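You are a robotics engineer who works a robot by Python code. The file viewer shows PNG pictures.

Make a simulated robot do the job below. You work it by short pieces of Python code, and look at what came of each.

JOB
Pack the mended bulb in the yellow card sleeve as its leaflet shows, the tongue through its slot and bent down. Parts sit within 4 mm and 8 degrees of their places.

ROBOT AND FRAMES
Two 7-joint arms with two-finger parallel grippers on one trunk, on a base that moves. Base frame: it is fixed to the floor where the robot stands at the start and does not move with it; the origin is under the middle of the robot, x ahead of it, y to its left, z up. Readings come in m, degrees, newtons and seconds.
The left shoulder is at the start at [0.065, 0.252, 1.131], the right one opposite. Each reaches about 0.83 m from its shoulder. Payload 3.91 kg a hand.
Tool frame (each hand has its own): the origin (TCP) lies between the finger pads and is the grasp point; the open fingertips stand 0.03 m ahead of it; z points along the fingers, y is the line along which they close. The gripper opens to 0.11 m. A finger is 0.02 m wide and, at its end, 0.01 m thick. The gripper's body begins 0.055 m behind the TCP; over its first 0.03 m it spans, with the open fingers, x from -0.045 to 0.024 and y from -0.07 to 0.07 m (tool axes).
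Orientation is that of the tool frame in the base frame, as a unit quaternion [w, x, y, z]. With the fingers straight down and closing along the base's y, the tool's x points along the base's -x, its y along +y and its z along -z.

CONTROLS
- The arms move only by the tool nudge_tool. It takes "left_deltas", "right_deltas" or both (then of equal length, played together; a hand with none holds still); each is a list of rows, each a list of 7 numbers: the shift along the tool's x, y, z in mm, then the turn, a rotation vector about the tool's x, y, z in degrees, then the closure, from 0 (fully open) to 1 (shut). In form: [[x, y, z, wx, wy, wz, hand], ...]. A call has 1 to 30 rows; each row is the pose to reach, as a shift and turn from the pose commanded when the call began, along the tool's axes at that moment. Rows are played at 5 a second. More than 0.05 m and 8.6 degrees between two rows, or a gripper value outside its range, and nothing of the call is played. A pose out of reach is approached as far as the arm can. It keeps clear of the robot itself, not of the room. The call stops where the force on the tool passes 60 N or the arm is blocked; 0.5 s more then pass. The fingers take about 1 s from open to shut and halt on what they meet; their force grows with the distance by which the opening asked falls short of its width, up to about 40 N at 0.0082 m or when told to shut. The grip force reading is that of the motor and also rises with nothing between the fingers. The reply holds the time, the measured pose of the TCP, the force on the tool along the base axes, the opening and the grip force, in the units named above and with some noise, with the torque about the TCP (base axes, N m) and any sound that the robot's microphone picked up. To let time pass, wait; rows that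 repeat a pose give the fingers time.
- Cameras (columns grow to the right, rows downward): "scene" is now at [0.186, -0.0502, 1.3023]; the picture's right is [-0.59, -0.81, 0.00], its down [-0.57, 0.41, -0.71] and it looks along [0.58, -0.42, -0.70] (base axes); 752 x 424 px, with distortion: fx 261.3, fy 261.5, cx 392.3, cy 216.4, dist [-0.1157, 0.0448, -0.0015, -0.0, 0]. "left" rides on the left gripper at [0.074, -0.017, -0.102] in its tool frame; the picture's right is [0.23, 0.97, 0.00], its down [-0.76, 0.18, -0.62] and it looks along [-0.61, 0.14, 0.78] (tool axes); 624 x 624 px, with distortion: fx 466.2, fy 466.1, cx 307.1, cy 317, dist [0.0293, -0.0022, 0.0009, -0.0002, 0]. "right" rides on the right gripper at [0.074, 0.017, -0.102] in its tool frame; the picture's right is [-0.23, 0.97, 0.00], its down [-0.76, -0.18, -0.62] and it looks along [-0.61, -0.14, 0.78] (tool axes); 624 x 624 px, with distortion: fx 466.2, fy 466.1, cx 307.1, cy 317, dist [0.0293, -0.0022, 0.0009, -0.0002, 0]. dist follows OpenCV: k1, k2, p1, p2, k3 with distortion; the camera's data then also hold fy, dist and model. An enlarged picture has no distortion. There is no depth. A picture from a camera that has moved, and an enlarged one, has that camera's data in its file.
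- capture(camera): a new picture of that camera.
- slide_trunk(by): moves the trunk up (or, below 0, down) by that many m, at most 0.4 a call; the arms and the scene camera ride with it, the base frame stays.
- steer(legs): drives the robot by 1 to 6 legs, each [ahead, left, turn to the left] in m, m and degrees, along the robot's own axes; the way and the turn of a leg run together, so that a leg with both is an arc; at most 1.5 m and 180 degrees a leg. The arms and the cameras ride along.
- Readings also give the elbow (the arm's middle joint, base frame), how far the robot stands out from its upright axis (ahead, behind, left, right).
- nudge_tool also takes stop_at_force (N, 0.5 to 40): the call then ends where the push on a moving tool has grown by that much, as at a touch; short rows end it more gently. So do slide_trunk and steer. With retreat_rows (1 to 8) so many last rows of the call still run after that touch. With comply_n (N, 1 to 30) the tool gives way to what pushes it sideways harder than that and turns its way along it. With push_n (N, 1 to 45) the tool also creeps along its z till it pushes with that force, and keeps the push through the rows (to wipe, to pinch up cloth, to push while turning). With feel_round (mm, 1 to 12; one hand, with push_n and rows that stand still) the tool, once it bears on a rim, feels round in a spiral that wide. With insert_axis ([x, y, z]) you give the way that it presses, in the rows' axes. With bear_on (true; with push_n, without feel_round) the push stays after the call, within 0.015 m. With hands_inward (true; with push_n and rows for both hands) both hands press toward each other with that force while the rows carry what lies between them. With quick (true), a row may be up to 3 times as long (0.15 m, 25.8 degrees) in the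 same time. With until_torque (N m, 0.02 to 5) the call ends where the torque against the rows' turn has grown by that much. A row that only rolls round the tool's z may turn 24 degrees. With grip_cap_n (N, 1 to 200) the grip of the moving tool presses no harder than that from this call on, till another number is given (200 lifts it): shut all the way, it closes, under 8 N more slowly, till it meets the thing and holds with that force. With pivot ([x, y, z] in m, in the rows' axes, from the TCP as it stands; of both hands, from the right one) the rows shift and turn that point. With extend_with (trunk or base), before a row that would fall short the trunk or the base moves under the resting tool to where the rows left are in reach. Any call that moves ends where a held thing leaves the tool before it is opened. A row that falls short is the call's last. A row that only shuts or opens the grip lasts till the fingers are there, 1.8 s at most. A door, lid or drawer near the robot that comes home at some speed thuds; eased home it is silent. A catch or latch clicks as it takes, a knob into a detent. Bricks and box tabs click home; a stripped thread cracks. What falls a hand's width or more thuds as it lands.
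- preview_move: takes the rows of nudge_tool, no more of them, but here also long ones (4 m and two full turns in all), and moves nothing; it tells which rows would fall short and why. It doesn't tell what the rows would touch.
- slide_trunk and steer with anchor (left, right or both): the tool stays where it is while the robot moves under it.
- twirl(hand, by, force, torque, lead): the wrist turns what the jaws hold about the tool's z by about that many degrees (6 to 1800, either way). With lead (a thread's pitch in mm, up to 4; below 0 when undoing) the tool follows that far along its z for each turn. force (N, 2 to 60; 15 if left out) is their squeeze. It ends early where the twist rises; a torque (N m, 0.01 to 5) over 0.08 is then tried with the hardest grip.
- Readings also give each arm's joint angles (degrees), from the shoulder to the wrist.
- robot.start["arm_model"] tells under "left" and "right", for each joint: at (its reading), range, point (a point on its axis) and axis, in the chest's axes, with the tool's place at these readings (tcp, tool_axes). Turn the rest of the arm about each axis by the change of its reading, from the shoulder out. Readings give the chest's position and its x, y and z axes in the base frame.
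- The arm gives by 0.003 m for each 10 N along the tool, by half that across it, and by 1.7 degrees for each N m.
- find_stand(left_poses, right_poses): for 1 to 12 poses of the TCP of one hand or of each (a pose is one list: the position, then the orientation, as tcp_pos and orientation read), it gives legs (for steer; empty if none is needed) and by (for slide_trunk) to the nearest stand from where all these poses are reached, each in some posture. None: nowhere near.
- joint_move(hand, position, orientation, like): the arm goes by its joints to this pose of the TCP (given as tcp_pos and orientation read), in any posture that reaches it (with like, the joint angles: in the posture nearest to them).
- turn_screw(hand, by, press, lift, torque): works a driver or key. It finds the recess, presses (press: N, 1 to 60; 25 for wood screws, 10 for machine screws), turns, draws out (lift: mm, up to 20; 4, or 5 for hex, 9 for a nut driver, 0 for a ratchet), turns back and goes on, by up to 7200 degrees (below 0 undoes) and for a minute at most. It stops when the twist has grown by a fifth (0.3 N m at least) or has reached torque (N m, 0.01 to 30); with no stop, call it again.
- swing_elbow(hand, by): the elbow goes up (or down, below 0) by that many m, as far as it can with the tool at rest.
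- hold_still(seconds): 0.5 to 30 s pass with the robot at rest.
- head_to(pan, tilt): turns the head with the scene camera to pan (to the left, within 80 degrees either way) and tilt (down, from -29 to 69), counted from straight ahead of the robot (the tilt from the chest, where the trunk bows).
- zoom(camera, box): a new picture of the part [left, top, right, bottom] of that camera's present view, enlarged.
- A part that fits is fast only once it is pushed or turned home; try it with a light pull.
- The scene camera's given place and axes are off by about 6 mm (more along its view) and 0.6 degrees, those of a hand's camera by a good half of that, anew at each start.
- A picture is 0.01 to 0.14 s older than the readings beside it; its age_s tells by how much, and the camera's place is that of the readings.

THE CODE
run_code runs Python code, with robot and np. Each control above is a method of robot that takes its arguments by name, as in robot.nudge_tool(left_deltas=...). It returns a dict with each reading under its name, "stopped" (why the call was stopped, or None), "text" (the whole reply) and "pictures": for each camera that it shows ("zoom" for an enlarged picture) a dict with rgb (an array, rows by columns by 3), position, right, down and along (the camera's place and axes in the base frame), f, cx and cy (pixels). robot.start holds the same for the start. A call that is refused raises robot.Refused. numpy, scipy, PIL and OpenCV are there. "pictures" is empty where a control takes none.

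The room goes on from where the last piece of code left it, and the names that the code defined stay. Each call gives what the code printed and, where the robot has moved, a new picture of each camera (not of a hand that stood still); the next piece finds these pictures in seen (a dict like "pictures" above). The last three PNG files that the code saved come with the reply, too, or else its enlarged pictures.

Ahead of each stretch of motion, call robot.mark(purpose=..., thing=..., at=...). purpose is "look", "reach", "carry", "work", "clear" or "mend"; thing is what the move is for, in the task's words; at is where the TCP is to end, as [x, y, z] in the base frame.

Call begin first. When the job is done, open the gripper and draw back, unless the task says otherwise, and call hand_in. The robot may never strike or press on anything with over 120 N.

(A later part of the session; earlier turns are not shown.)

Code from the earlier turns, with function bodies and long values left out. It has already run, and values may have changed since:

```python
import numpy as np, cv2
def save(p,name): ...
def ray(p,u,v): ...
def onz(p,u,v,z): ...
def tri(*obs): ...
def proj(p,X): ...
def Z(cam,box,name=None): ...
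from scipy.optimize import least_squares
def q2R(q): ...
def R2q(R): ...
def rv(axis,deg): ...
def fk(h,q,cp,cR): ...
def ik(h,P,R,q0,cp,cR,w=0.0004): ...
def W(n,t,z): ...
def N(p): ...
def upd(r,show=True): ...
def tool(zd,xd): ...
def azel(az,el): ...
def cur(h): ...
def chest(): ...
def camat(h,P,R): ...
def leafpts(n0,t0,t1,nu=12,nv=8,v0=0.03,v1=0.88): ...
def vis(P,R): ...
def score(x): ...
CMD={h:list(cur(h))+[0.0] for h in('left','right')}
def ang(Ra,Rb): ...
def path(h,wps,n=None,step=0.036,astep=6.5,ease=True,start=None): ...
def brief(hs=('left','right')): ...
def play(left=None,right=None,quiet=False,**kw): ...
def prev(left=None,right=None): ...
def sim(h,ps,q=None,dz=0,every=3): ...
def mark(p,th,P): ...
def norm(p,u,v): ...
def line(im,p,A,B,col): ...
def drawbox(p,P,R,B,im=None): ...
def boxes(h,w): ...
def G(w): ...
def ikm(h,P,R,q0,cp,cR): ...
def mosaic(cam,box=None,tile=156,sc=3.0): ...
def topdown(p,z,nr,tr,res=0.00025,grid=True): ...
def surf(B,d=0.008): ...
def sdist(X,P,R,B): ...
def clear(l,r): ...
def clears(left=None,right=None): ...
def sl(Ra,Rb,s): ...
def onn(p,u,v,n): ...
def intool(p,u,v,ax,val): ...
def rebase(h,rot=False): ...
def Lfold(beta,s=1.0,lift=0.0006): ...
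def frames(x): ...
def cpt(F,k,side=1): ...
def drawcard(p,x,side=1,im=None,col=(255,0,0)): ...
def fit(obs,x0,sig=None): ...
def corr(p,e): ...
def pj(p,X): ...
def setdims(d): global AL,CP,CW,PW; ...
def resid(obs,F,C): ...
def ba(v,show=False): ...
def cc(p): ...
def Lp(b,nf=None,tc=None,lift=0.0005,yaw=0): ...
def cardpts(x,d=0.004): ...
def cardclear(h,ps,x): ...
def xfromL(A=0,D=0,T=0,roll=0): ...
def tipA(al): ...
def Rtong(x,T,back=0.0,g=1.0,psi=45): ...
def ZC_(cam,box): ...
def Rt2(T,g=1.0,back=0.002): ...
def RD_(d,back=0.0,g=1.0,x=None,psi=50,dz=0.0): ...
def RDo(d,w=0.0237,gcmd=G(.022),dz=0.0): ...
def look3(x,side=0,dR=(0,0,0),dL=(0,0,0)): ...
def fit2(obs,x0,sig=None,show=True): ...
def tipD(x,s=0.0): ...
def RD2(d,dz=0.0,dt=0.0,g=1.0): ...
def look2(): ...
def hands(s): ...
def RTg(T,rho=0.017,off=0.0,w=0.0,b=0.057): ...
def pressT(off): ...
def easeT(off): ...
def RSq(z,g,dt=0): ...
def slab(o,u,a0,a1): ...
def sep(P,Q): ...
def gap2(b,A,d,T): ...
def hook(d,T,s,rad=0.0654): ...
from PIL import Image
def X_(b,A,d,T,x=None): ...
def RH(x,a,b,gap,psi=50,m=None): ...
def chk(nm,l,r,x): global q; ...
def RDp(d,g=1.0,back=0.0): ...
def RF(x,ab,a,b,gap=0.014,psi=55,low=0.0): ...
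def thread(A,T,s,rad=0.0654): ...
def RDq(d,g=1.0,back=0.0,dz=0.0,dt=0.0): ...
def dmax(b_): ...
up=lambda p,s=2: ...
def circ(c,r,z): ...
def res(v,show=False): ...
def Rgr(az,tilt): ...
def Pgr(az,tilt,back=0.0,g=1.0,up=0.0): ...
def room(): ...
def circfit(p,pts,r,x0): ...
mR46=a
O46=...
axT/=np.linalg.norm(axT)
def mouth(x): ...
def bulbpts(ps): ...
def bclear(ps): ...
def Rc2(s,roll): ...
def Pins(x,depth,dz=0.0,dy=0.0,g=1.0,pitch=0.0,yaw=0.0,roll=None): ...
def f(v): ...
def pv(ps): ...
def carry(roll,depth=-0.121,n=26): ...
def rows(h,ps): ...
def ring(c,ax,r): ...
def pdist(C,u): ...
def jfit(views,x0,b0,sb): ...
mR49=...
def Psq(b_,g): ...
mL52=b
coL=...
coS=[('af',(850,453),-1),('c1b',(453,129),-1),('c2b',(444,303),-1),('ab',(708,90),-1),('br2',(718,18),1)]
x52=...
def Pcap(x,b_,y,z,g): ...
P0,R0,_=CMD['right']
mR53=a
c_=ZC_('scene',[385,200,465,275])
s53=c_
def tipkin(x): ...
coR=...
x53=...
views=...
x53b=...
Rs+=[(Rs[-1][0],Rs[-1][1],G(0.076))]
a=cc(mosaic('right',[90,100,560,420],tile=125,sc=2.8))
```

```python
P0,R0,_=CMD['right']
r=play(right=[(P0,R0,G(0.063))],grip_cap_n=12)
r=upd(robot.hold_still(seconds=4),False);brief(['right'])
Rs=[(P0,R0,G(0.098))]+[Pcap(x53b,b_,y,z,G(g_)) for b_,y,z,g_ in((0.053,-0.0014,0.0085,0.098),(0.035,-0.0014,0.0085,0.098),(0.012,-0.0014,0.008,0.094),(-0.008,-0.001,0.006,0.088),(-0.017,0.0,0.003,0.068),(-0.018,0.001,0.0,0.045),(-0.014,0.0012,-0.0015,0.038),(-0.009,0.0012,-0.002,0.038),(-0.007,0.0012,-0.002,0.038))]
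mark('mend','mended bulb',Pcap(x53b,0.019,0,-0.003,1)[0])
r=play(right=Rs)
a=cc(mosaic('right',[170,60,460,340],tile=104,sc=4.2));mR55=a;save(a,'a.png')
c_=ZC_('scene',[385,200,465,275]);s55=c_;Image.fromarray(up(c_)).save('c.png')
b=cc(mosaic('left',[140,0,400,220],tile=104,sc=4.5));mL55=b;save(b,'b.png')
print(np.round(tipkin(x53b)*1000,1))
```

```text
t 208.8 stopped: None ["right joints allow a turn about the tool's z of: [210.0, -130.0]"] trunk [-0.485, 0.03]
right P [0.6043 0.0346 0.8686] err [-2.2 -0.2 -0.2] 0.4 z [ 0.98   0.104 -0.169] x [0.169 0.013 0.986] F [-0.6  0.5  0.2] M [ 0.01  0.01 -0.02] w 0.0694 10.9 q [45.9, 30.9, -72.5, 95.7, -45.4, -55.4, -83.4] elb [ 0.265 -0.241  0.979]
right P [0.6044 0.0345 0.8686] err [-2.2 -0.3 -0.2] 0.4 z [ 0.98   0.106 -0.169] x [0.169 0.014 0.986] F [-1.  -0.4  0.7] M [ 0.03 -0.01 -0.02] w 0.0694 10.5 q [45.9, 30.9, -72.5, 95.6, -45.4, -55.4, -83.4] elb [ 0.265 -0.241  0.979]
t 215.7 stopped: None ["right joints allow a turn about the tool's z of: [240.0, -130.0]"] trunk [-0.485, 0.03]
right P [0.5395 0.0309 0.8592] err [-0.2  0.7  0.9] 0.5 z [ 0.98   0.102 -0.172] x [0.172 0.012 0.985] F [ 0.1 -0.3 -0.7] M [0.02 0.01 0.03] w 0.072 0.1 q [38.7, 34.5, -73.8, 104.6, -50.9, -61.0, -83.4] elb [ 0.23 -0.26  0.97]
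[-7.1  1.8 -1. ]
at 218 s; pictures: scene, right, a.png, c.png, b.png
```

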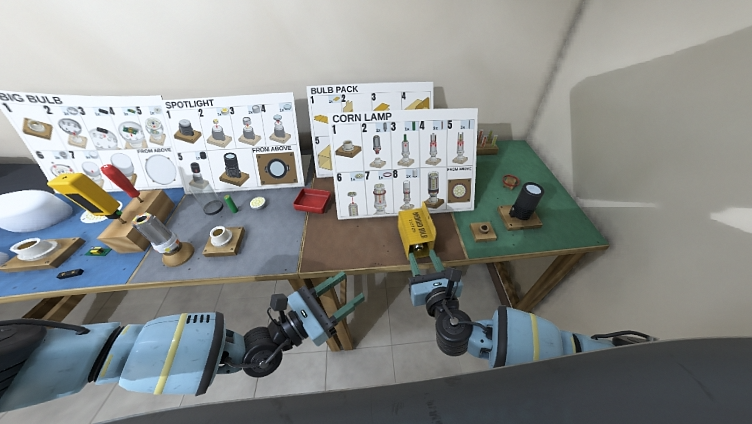

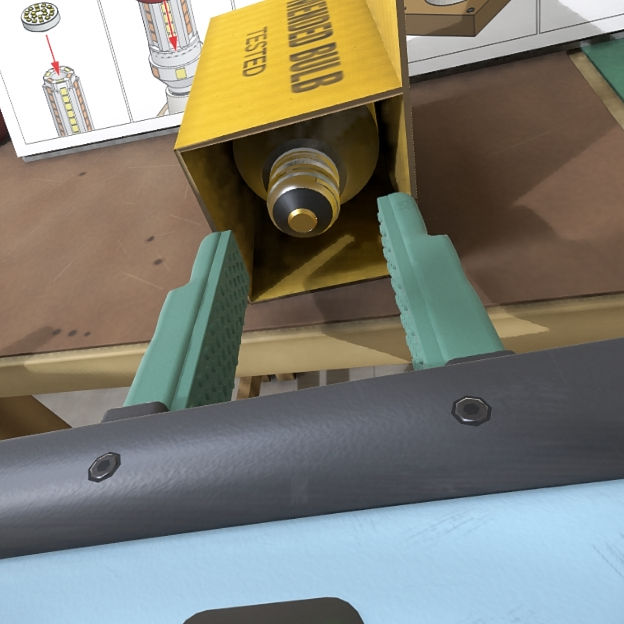

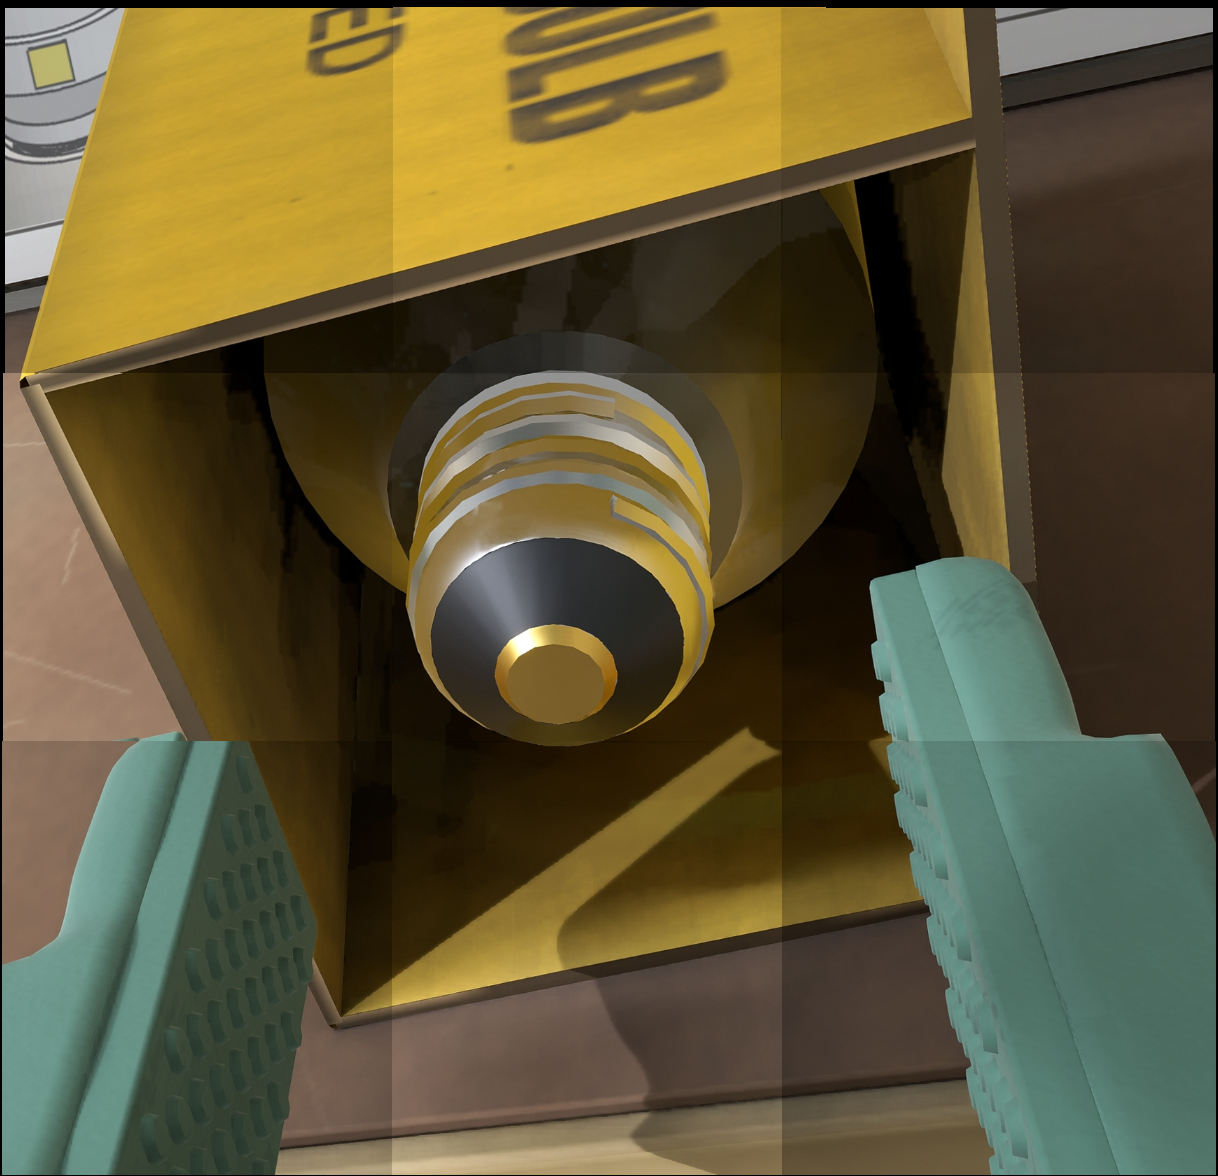

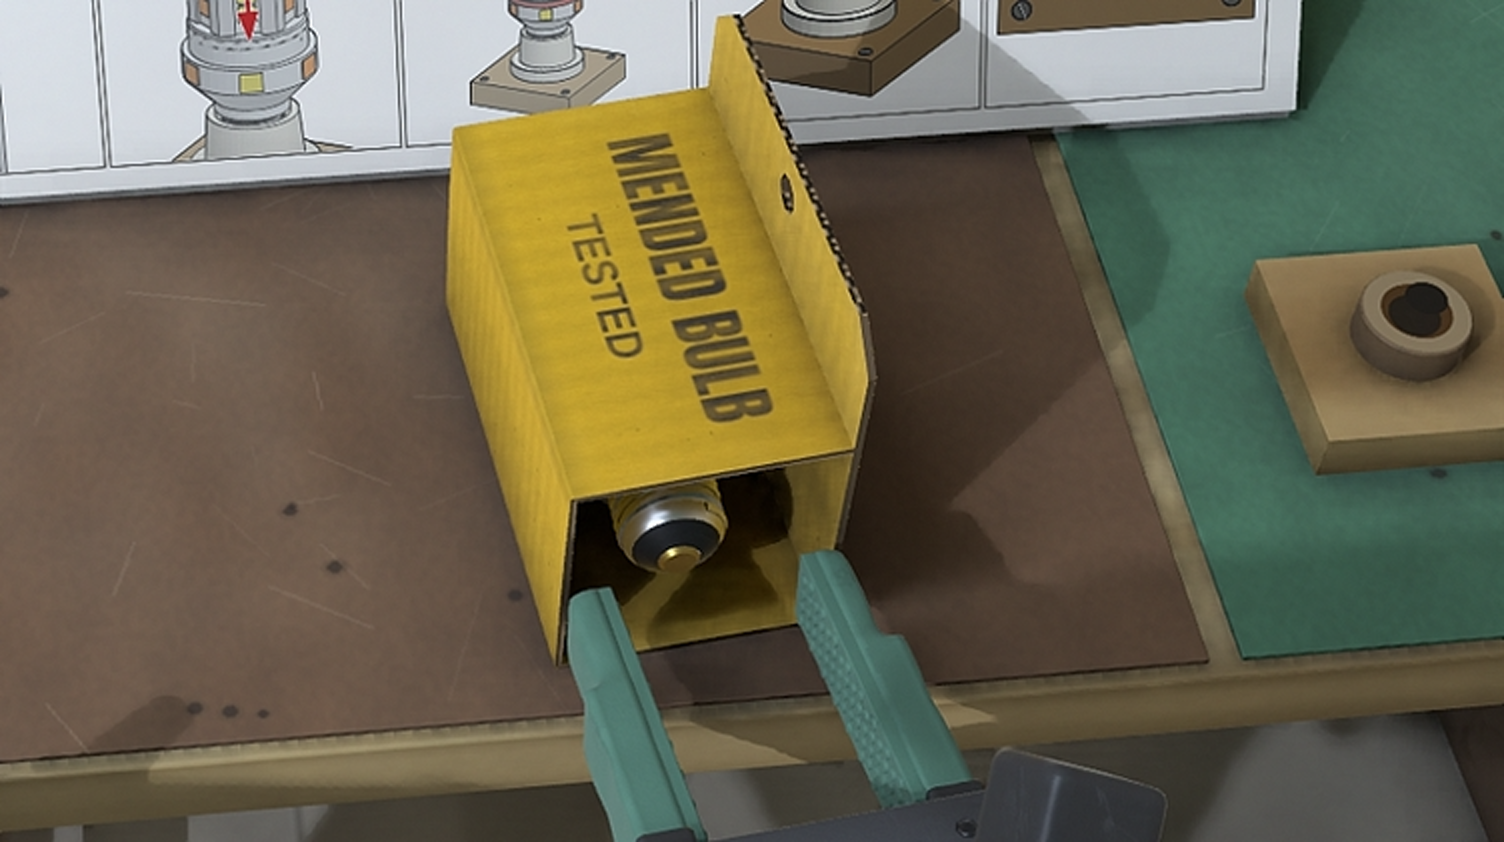

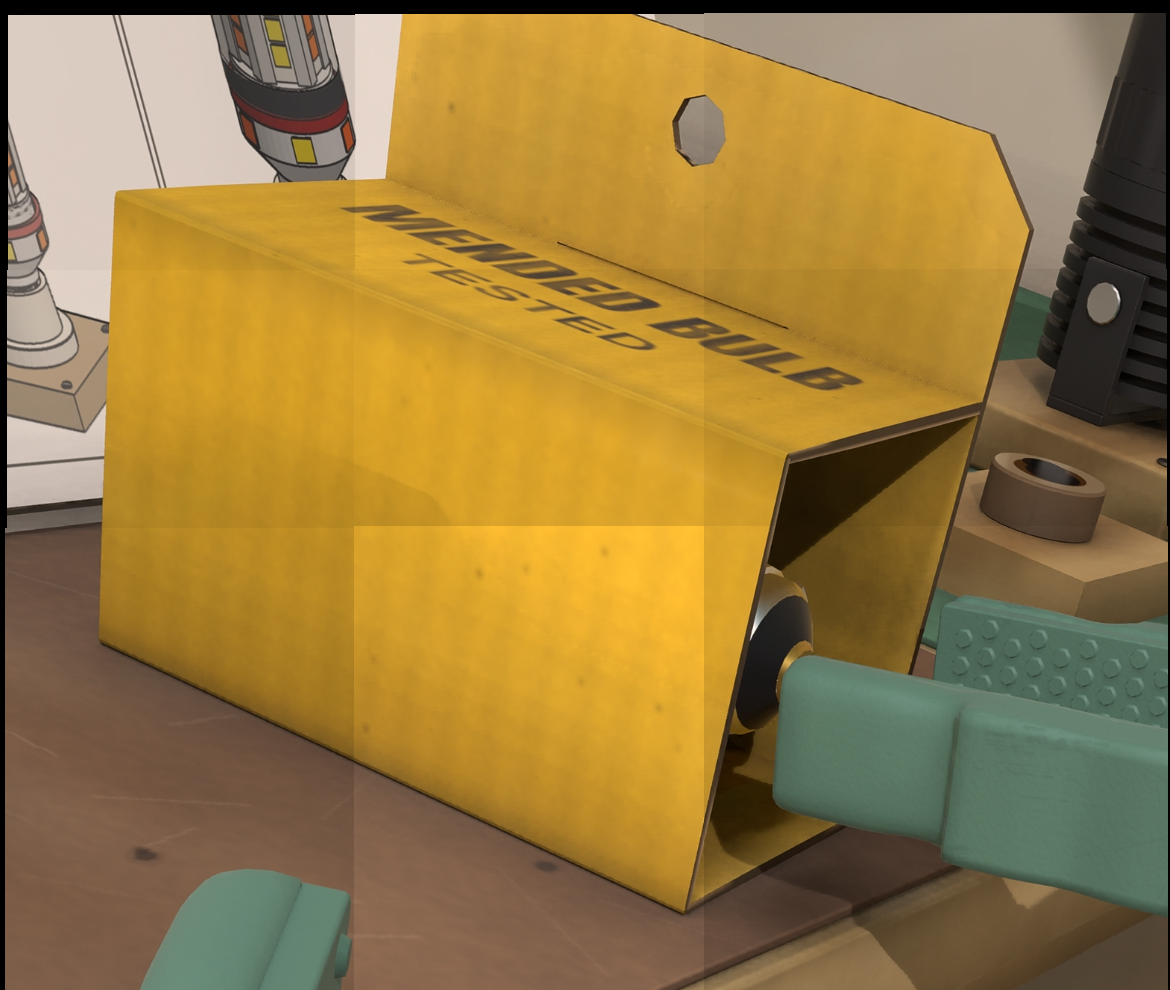

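```python
coL=[('c1f',(788,458),0),('c2f',(686,910),0),('af',(982,402),-1),('ab',(386,179),-1),('c1b',(116,192),-1),('c2b',(99,641),-1),('fr',(1029,231),1),('fr2',(990,135),1)]
coS=[('af',(853,450),-1),('c1b',(454,128),-1),('c2b',(446,302),-1),('ab',(709,88),-1),('br2',(719,16),1),('c1f',(573,501),0),('c2f',(559,664),0)]
coR=[('c1f',(33,385),0),('c2f',(337,1020),0),('af',(972,117),-1),('af',(975,147),1),(('c1f','c1b'),(124,9),-1),(('c3f','fr'),(962,8),1),(('c3f','fr'),(995,8),-1),(('c3f','fr'),(1009,570),1),(('c3f','fr'),(1036,580),-1),(('c2f','c3f'),(923,900),1)]
views=[(mL55,1,0.7,coL,dict(bk=[(790,596),(808,612),(750,732)])),(s55,2,0.6,coS,dict(tip=(681,562))),(mR55,1,0.4,coR,dict(tip=(556,684),bk=[(430,640),(456,575),(555,537),(650,567),(684,635)],nk=[(387,485),(425,380),(558,329),(695,378),(741,485)],sh=[(264,345),(295,480),(405,592),(822,190),(878,350),(840,510),(717,608)]))]
x55,b55=jfit(views,X_(89.7,89.4,90.3,86,x53b),[0.004,0,-0.0024,-4,0,0.0294,0.106,0.0452,0.008,0.026,0.016],[.005,.005,.003,3,1,.0003,.001,.0005,.002,.0005,.0004])
print(np.round(tipkin(x55)*1000,1))
r=robot.capture(camera='right');print(r.get('right_width'));save(r['pictures']['right'],'a.png')
Image.fromarray(drawcard(mR55,X_(*x55[6:9],80,x55),-1)).save('b.png')
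```

```text
sleeve [0.5735 0.0646 0.8223] [-0.2  0.   6.3 89.6 89.4 90.6 86. ]
bulb depth,y,z [ 3.8 -1.  -3.2] yaw,pitch [-4.1  0.1] R,L,s1,rho,sn,rn [ 29.5 106.   45.1   8.   26.5  16. ] rms 0.95 max 5.8
[-7.9  2.6 -1. ]
None
at 218 s; pictures: a.png, b.png
```

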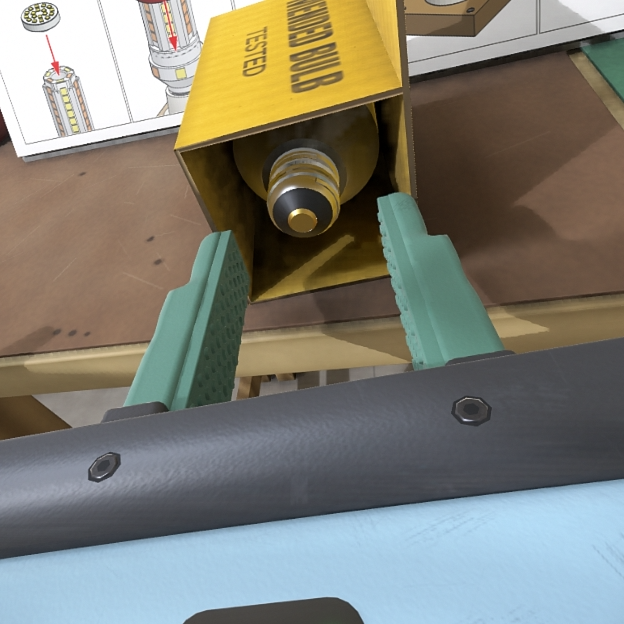

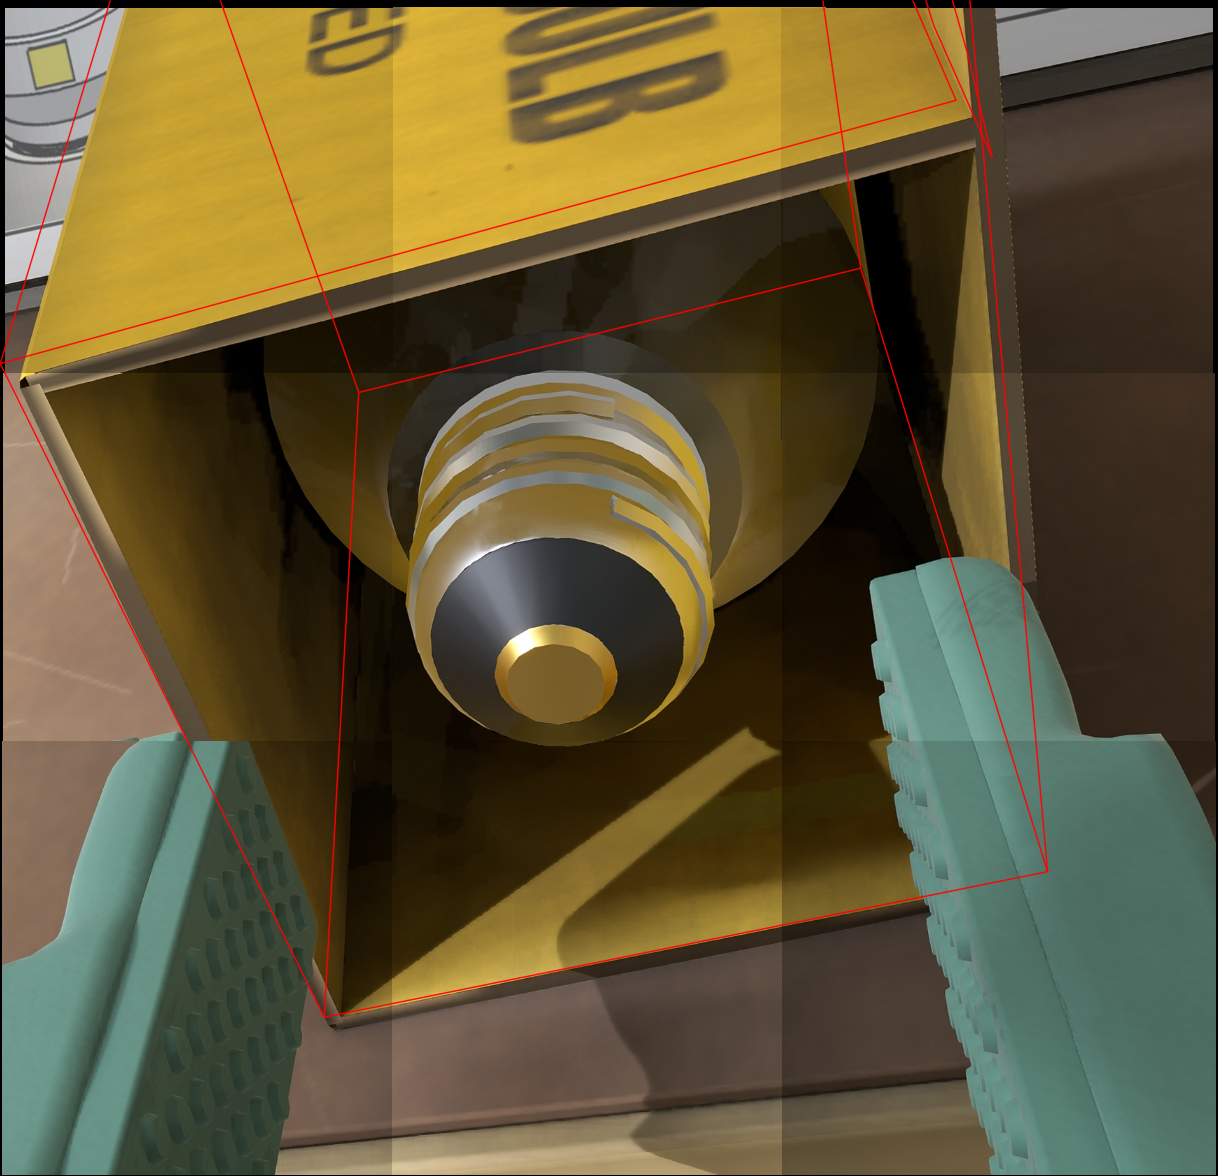

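```python
def capT(p,pts,axw,guess):
    P,R=p['tcp']
    def f(v):
        C=pj(p,ring(P+R@(v/1000),axw,0.0105));return [pdist(C,np.array(u)) for u in pts]
    s=least_squares(f,guess,diff_step=None);return np.round(s.x,1),np.round(abs(s.fun).max(),1)
P,R=mR46['tcp'];print('gripped cap',capT(mR46,O46['bk'],R@axT+1e-3,[-1.6,0,16]))
P,R=mR49['tcp'];print('gripped cap',capT(mR49,[(502,693),(540,640),(620,617),(690,631),(724,660)],R@axT,[-1.6,0,16]))
print('cap now',capT(mR55,[(430,640),(456,575),(555,537),(650,567),(684,635),(660,700),(460,705)],W(*azel(2.2,0)),[0,0,44]))
xr=fit([(mR55,)+o for o in coR],x55,sig=[.004,.004,.004,.3,.3,.5,.3,.3,.3,5])
print('fingertip in sleeve',np.round(tipkin(xr)*1000,1))
P,R=cur('right')
for nm,(u,v) in (('R inner',(871,580)),('R outer',(1078,735)),('R step',(1160,735))):
    o,d=ray(mR55,u,v);o=R.T@(o-P);d=R.T@d;print(nm,np.round((o+d*(0.009-o[0])/d[0])*1000,1))
```

```text
gripped cap (array([-1.1, -0.1, 15.7]), np.float64(2.8))
gripped cap (array([-4.9, -0.6, 15.7]), np.float64(3.4))
cap now (array([-0.9, -1.2, 46.8]), np.float64(2.3))
fit [0.5728 0.0639 0.8214] [ 0.1  0.1  6.1 89.6 89.3 90.4 86. ] res [-1  0  1  0  1  2  0 -2  0 -3  3 -2  2  1]
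fingertip in sleeve [-7.2  3.3  0.1]
R inner [ 9.  23.7 25.2]
R outer [ 9.  32.7 -0.9]
R step [ 9.  37.  -2.6]
at 218 s; pictures: none, as the robot has not moved
```

```python
P0,R0,g0=CMD['right'];c,Rc=mouth(xr)
Rs=[(P0+Rc@[db,dy,dz],R0,g0) for db,dy,dz in((0.001,-0.002,-0.001),(0.003,-0.003,-0.002),(0.008,-0.003,-0.002),(0.015,-0.003,-0.002),(0.022,-0.003,-0.002),(0.027,-0.003,-0.002),(0.0285,-0.003,-0.002))]
mark('mend','mended bulb',Rs[-1][0])
r=play(right=Rs+[(Rs[-1][0],R0,1.0)],grip_cap_n=10)
print(np.round(tipkin(xr)*1000,1))
a=cc(mosaic('right',[150,120,470,420],tile=110,sc=3.8));mR56=a;save(a,'a.png')
c_=ZC_('scene',[385,200,465,275]);s56=c_;Image.fromarray(up(c_)).save('c.png')
b=cc(mosaic('left',[140,0,400,220],tile=104,sc=4.5));mL56=b;save(b,'b.png')
```

```text
t 220.7 stopped: None ["right joints allow a turn about the tool's z of: [230.0, -130.0]"] trunk [-0.485, 0.03]
right P [0.5677 0.0299 0.8575] err [-0.6 -0.4  1.3] 0.4 z [ 0.98   0.104 -0.171] x [0.17  0.014 0.985] F [1.  0.6 0.1] M [-0.03 -0.02  0.03] w 0.0247 11.4 q [41.1, 32.9, -72.6, 100.0, -49.3, -57.8, -82.7] elb [ 0.243 -0.248  0.974]
[20.8 -0.7 -1.5]
at 221 s; pictures: scene, right, a.png, c.png, b.png
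```

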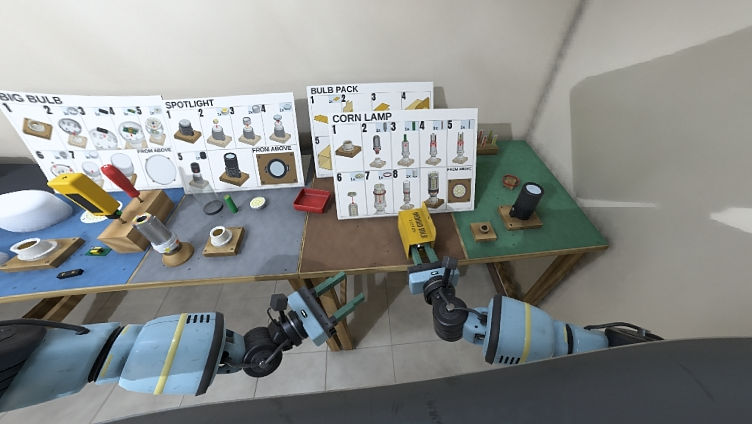

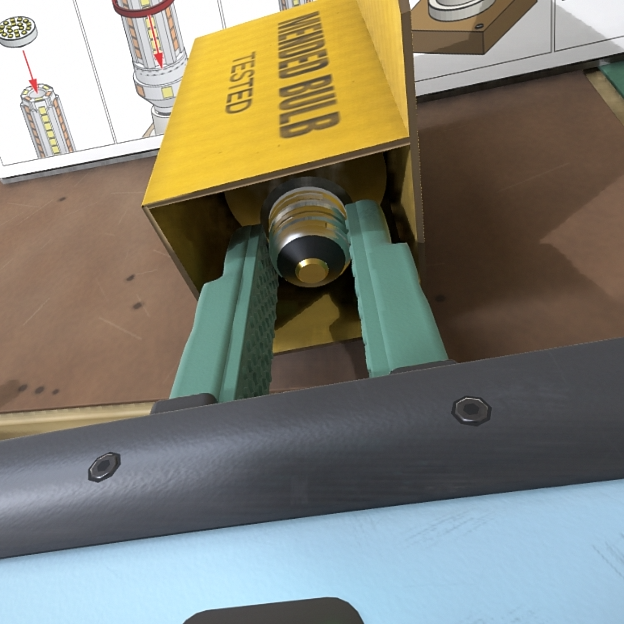

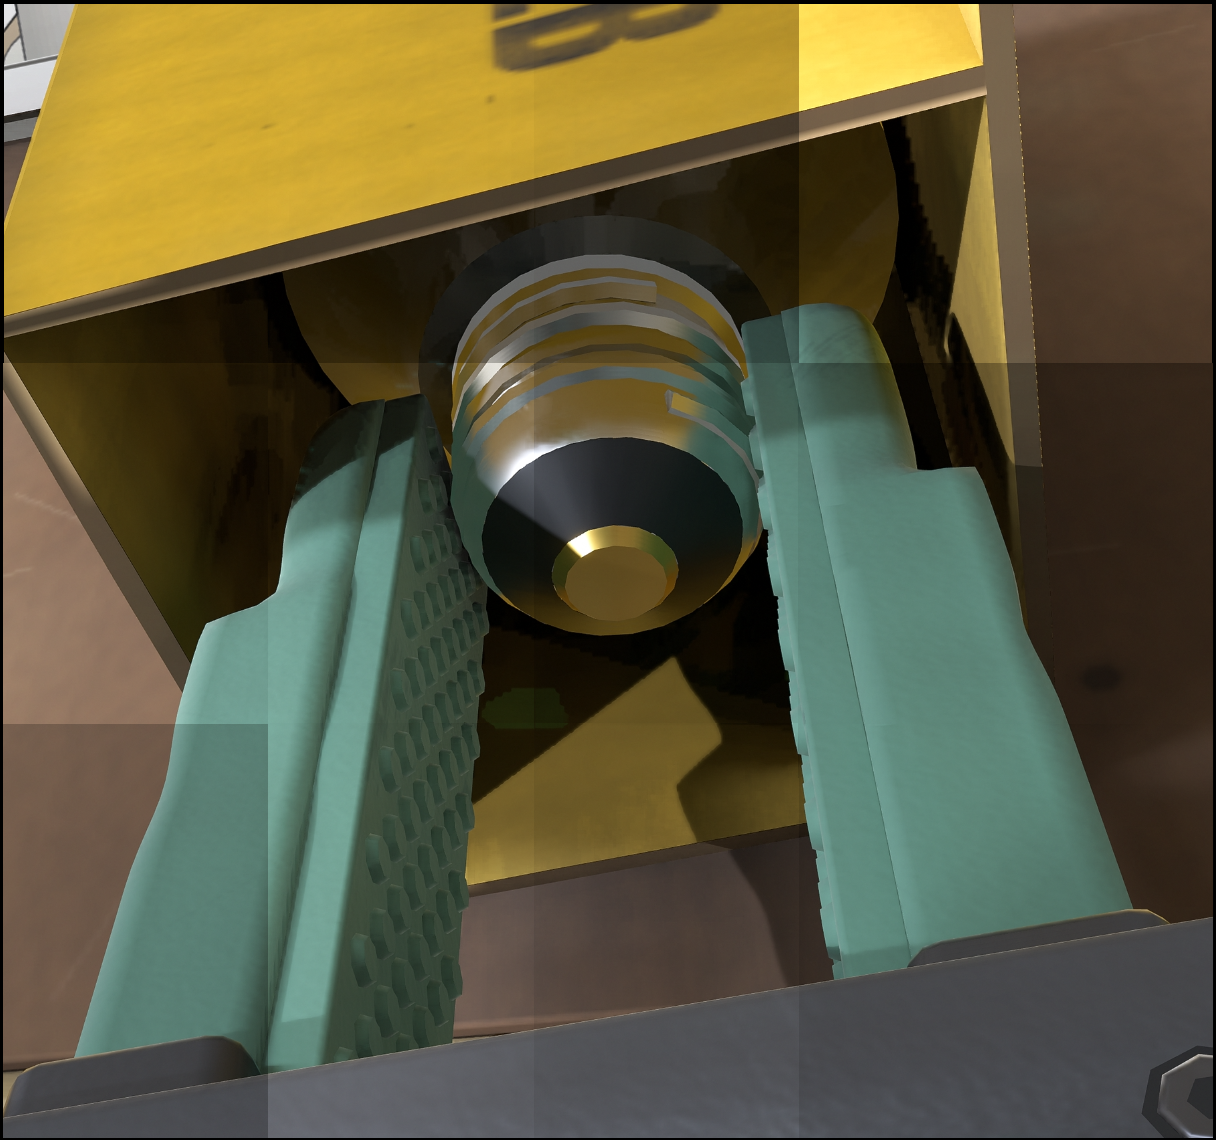

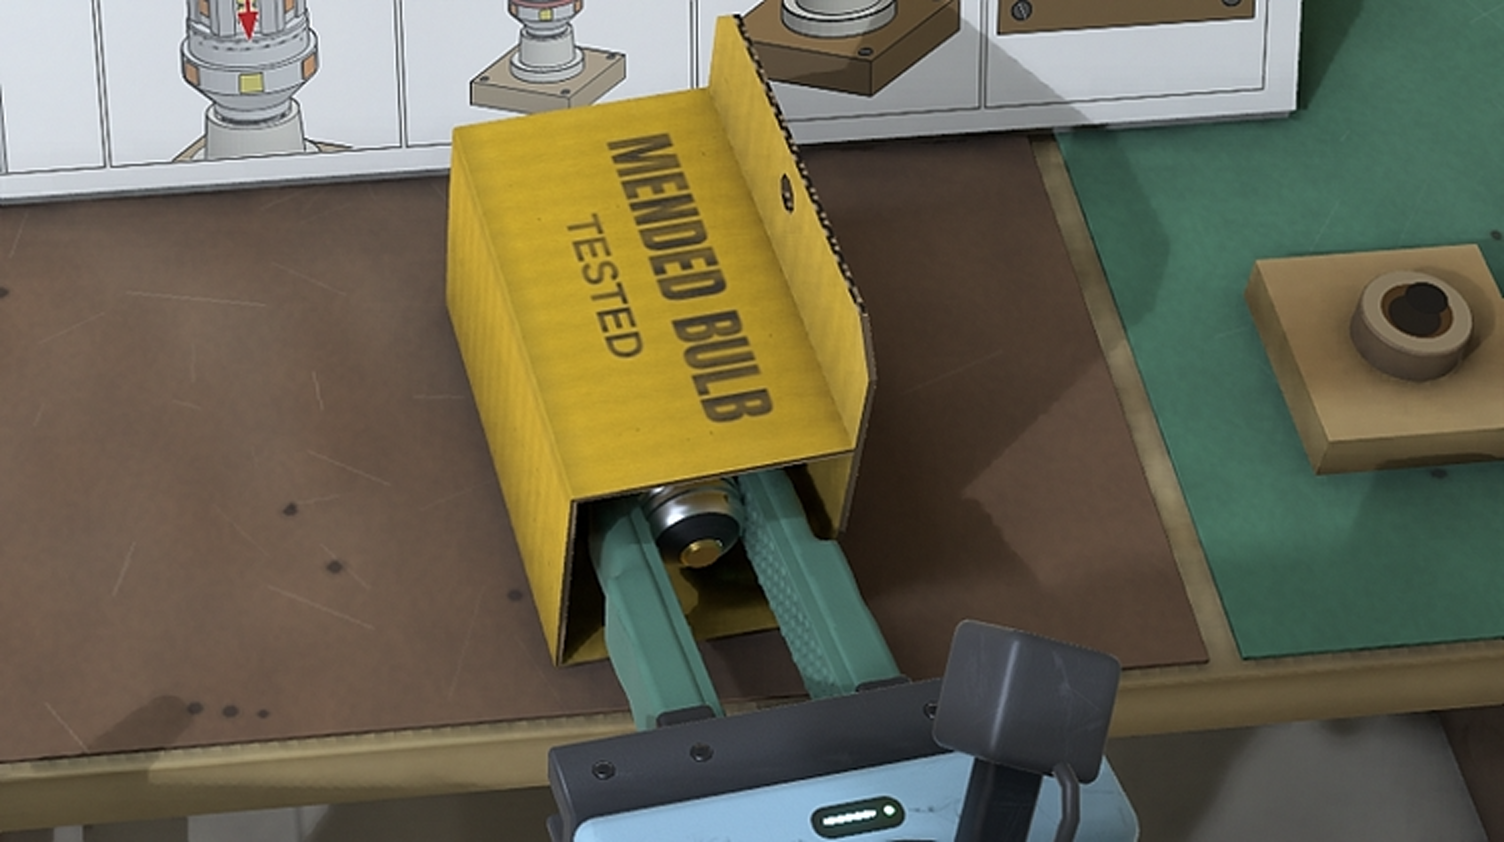

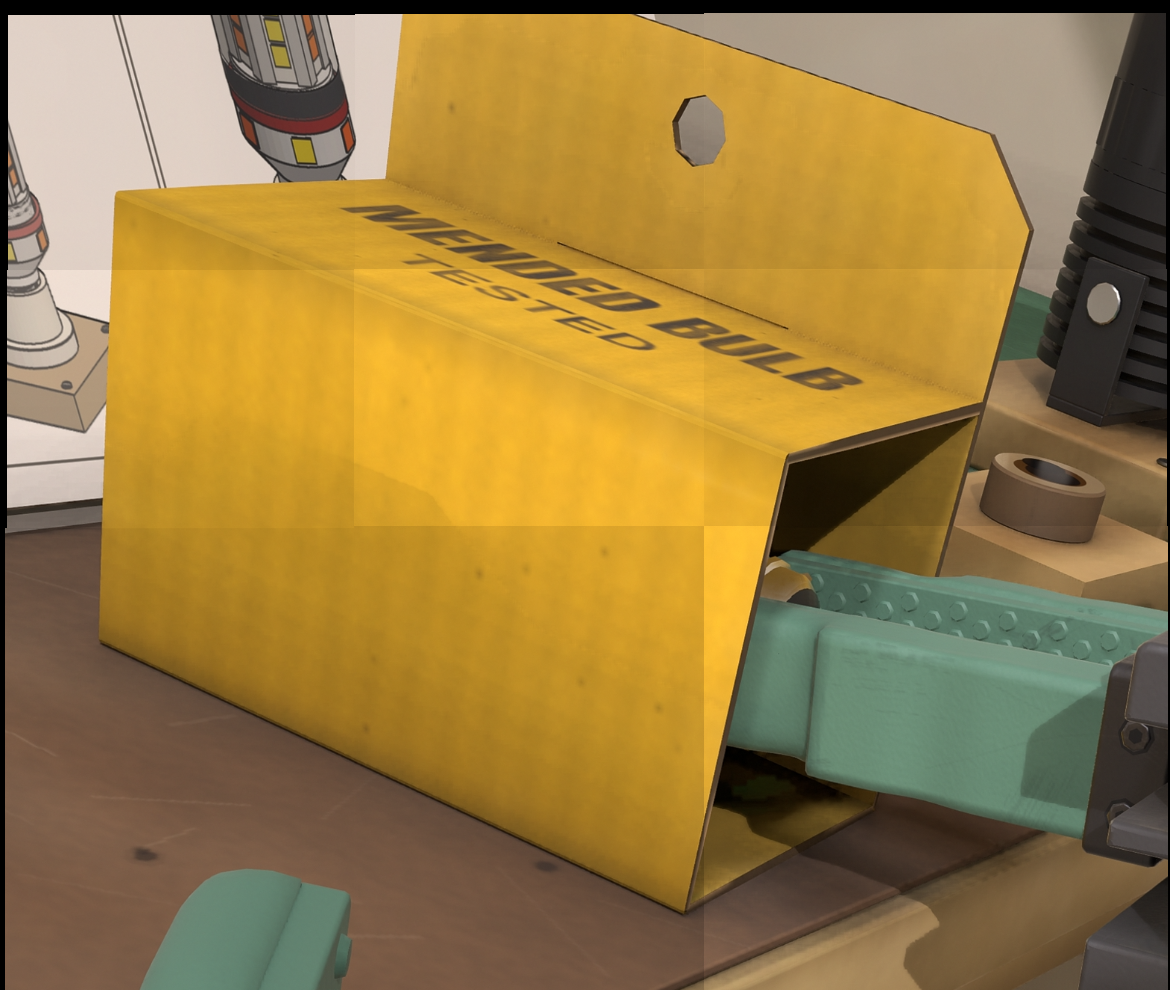

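```python
coR=[('af',(983,65),-1),('af',(986,95),1),(('c1f','af'),(5,316),-1),(('c1f','af'),(5,337),1),(('c1f','c1b'),(73,5),-1),(('c1f','c2f'),(182,692),-1),(('c1f','c2f'),(191,662),1),(('c1f','c2f'),(5,372),-1),(('c3f','fr'),(978,5),1),(('c3f','fr'),(1013,5),-1),(('c3f','fr'),(1015,466),1),(('c3f','fr'),(1042,466),-1),(('c2f','c3f'),(806,822),1),(('c2f','c3f'),(468,885),1)]
views=[(mL56,1,0.7,coL,{}),(s56,2,0.6,coS,dict(tip=(703,555))),(mR56,1,0.4,coR,dict(tip=(615,583),bk=[(482,545),(505,480),(610,437),(710,470),(743,530)],nk=[(419,375),(460,275),(600,214),(720,252),(772,315)],sh=[(283,273),(305,345),(352,404),(882,124),(898,210),(875,318)]))]
x56,b56=jfit(views,x55,[0.004,0,-0.0024,0,0,0.0294,0.106,0.0452,0.008,0.026,0.016],[.005,.005,.003,3,1,.0003,.001,.0005,.002,.0005,.0004])
if abs(b56[0]-0.0043)<0.0016 and abs(b56[1])<0.0018 and abs(b56[3])<1.5:
    P0,R0,g0=CMD['right'];c,Rc=mouth(xr)
    Rs=[(P0,R0,G(0.034))]+[(P0+Rc@[db,0.0004,dz],R0,G(g_)) for db,dz,g_ in((-0.004,0,0.034),(-0.014,0.0005,0.034),(-0.028,0.002,0.034))]
    Rend=(W(0.48,-0.06,0.895),tool(azel(20,-6),[0,0,1]),G(0.08))
    Rs+=path('right',[(P0+Rc@[-0.046,-0.005,0.007],R0,G(0.042)),Rend],start=Rs[-1],n=6,ease=False)
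    Rs.insert(-1,(0.3*Rs[-2][0]+0.7*Rs[-1][0],sl(Rs[-2][1],Rs[-1][1],0.7),G(0.08)))
    print([min(cardclear('right',ps,xr).values()) for ps in Rs])
    mark('clear','mended bulb',Rend[0])
    r=play(right=Rs)
    c_=ZC_('scene',[385,200,465,275]);s57=c_;Image.fromarray(up(c_)).save('c.png')
    b=cc(mosaic('left',[140,0,400,220],tile=104,sc=4.5));mL57=b;save(b,'b.png')
    a=cc(mosaic('right',[110,0,370,290],tile=104,sc=4.5));mR57=a;save(a,'a.png')
```

```text
sleeve [0.5736 0.0644 0.8223] [-0.2  0.1  6.3 89.6 89.5 90.6 86. ]
bulb depth,y,z [ 3.4 -1.2 -2.3] yaw,pitch [-0.2  0.1] R,L,s1,rho,sn,rn [ 29.2 106.   45.3   8.   26.2  15.8] rms 0.94 max 5.7
[4, 5, 5, 7, 23, 37, 51, 64, 75, 82, 85]
t 223.6 stopped: None ["right joints allow a turn about the tool's z of: [360.0, -110.0]"] trunk [-0.485, 0.03]
right P [ 0.4795 -0.0602  0.8947] err [-0.5 -0.2 -0.3] 0.4 z [ 0.936  0.338 -0.099] x [0.094 0.032 0.995] F [-0.3  0.1 -0.3] M [-0.04 -0.04  0.01] w 0.0802 0.0 q [34.3, 59.7, -74.6, 118.6, -67.2, -47.5, -64.5] elb [ 0.176 -0.369  1.055]
at 224 s; pictures: scene, right, c.png, b.png, a.png
```

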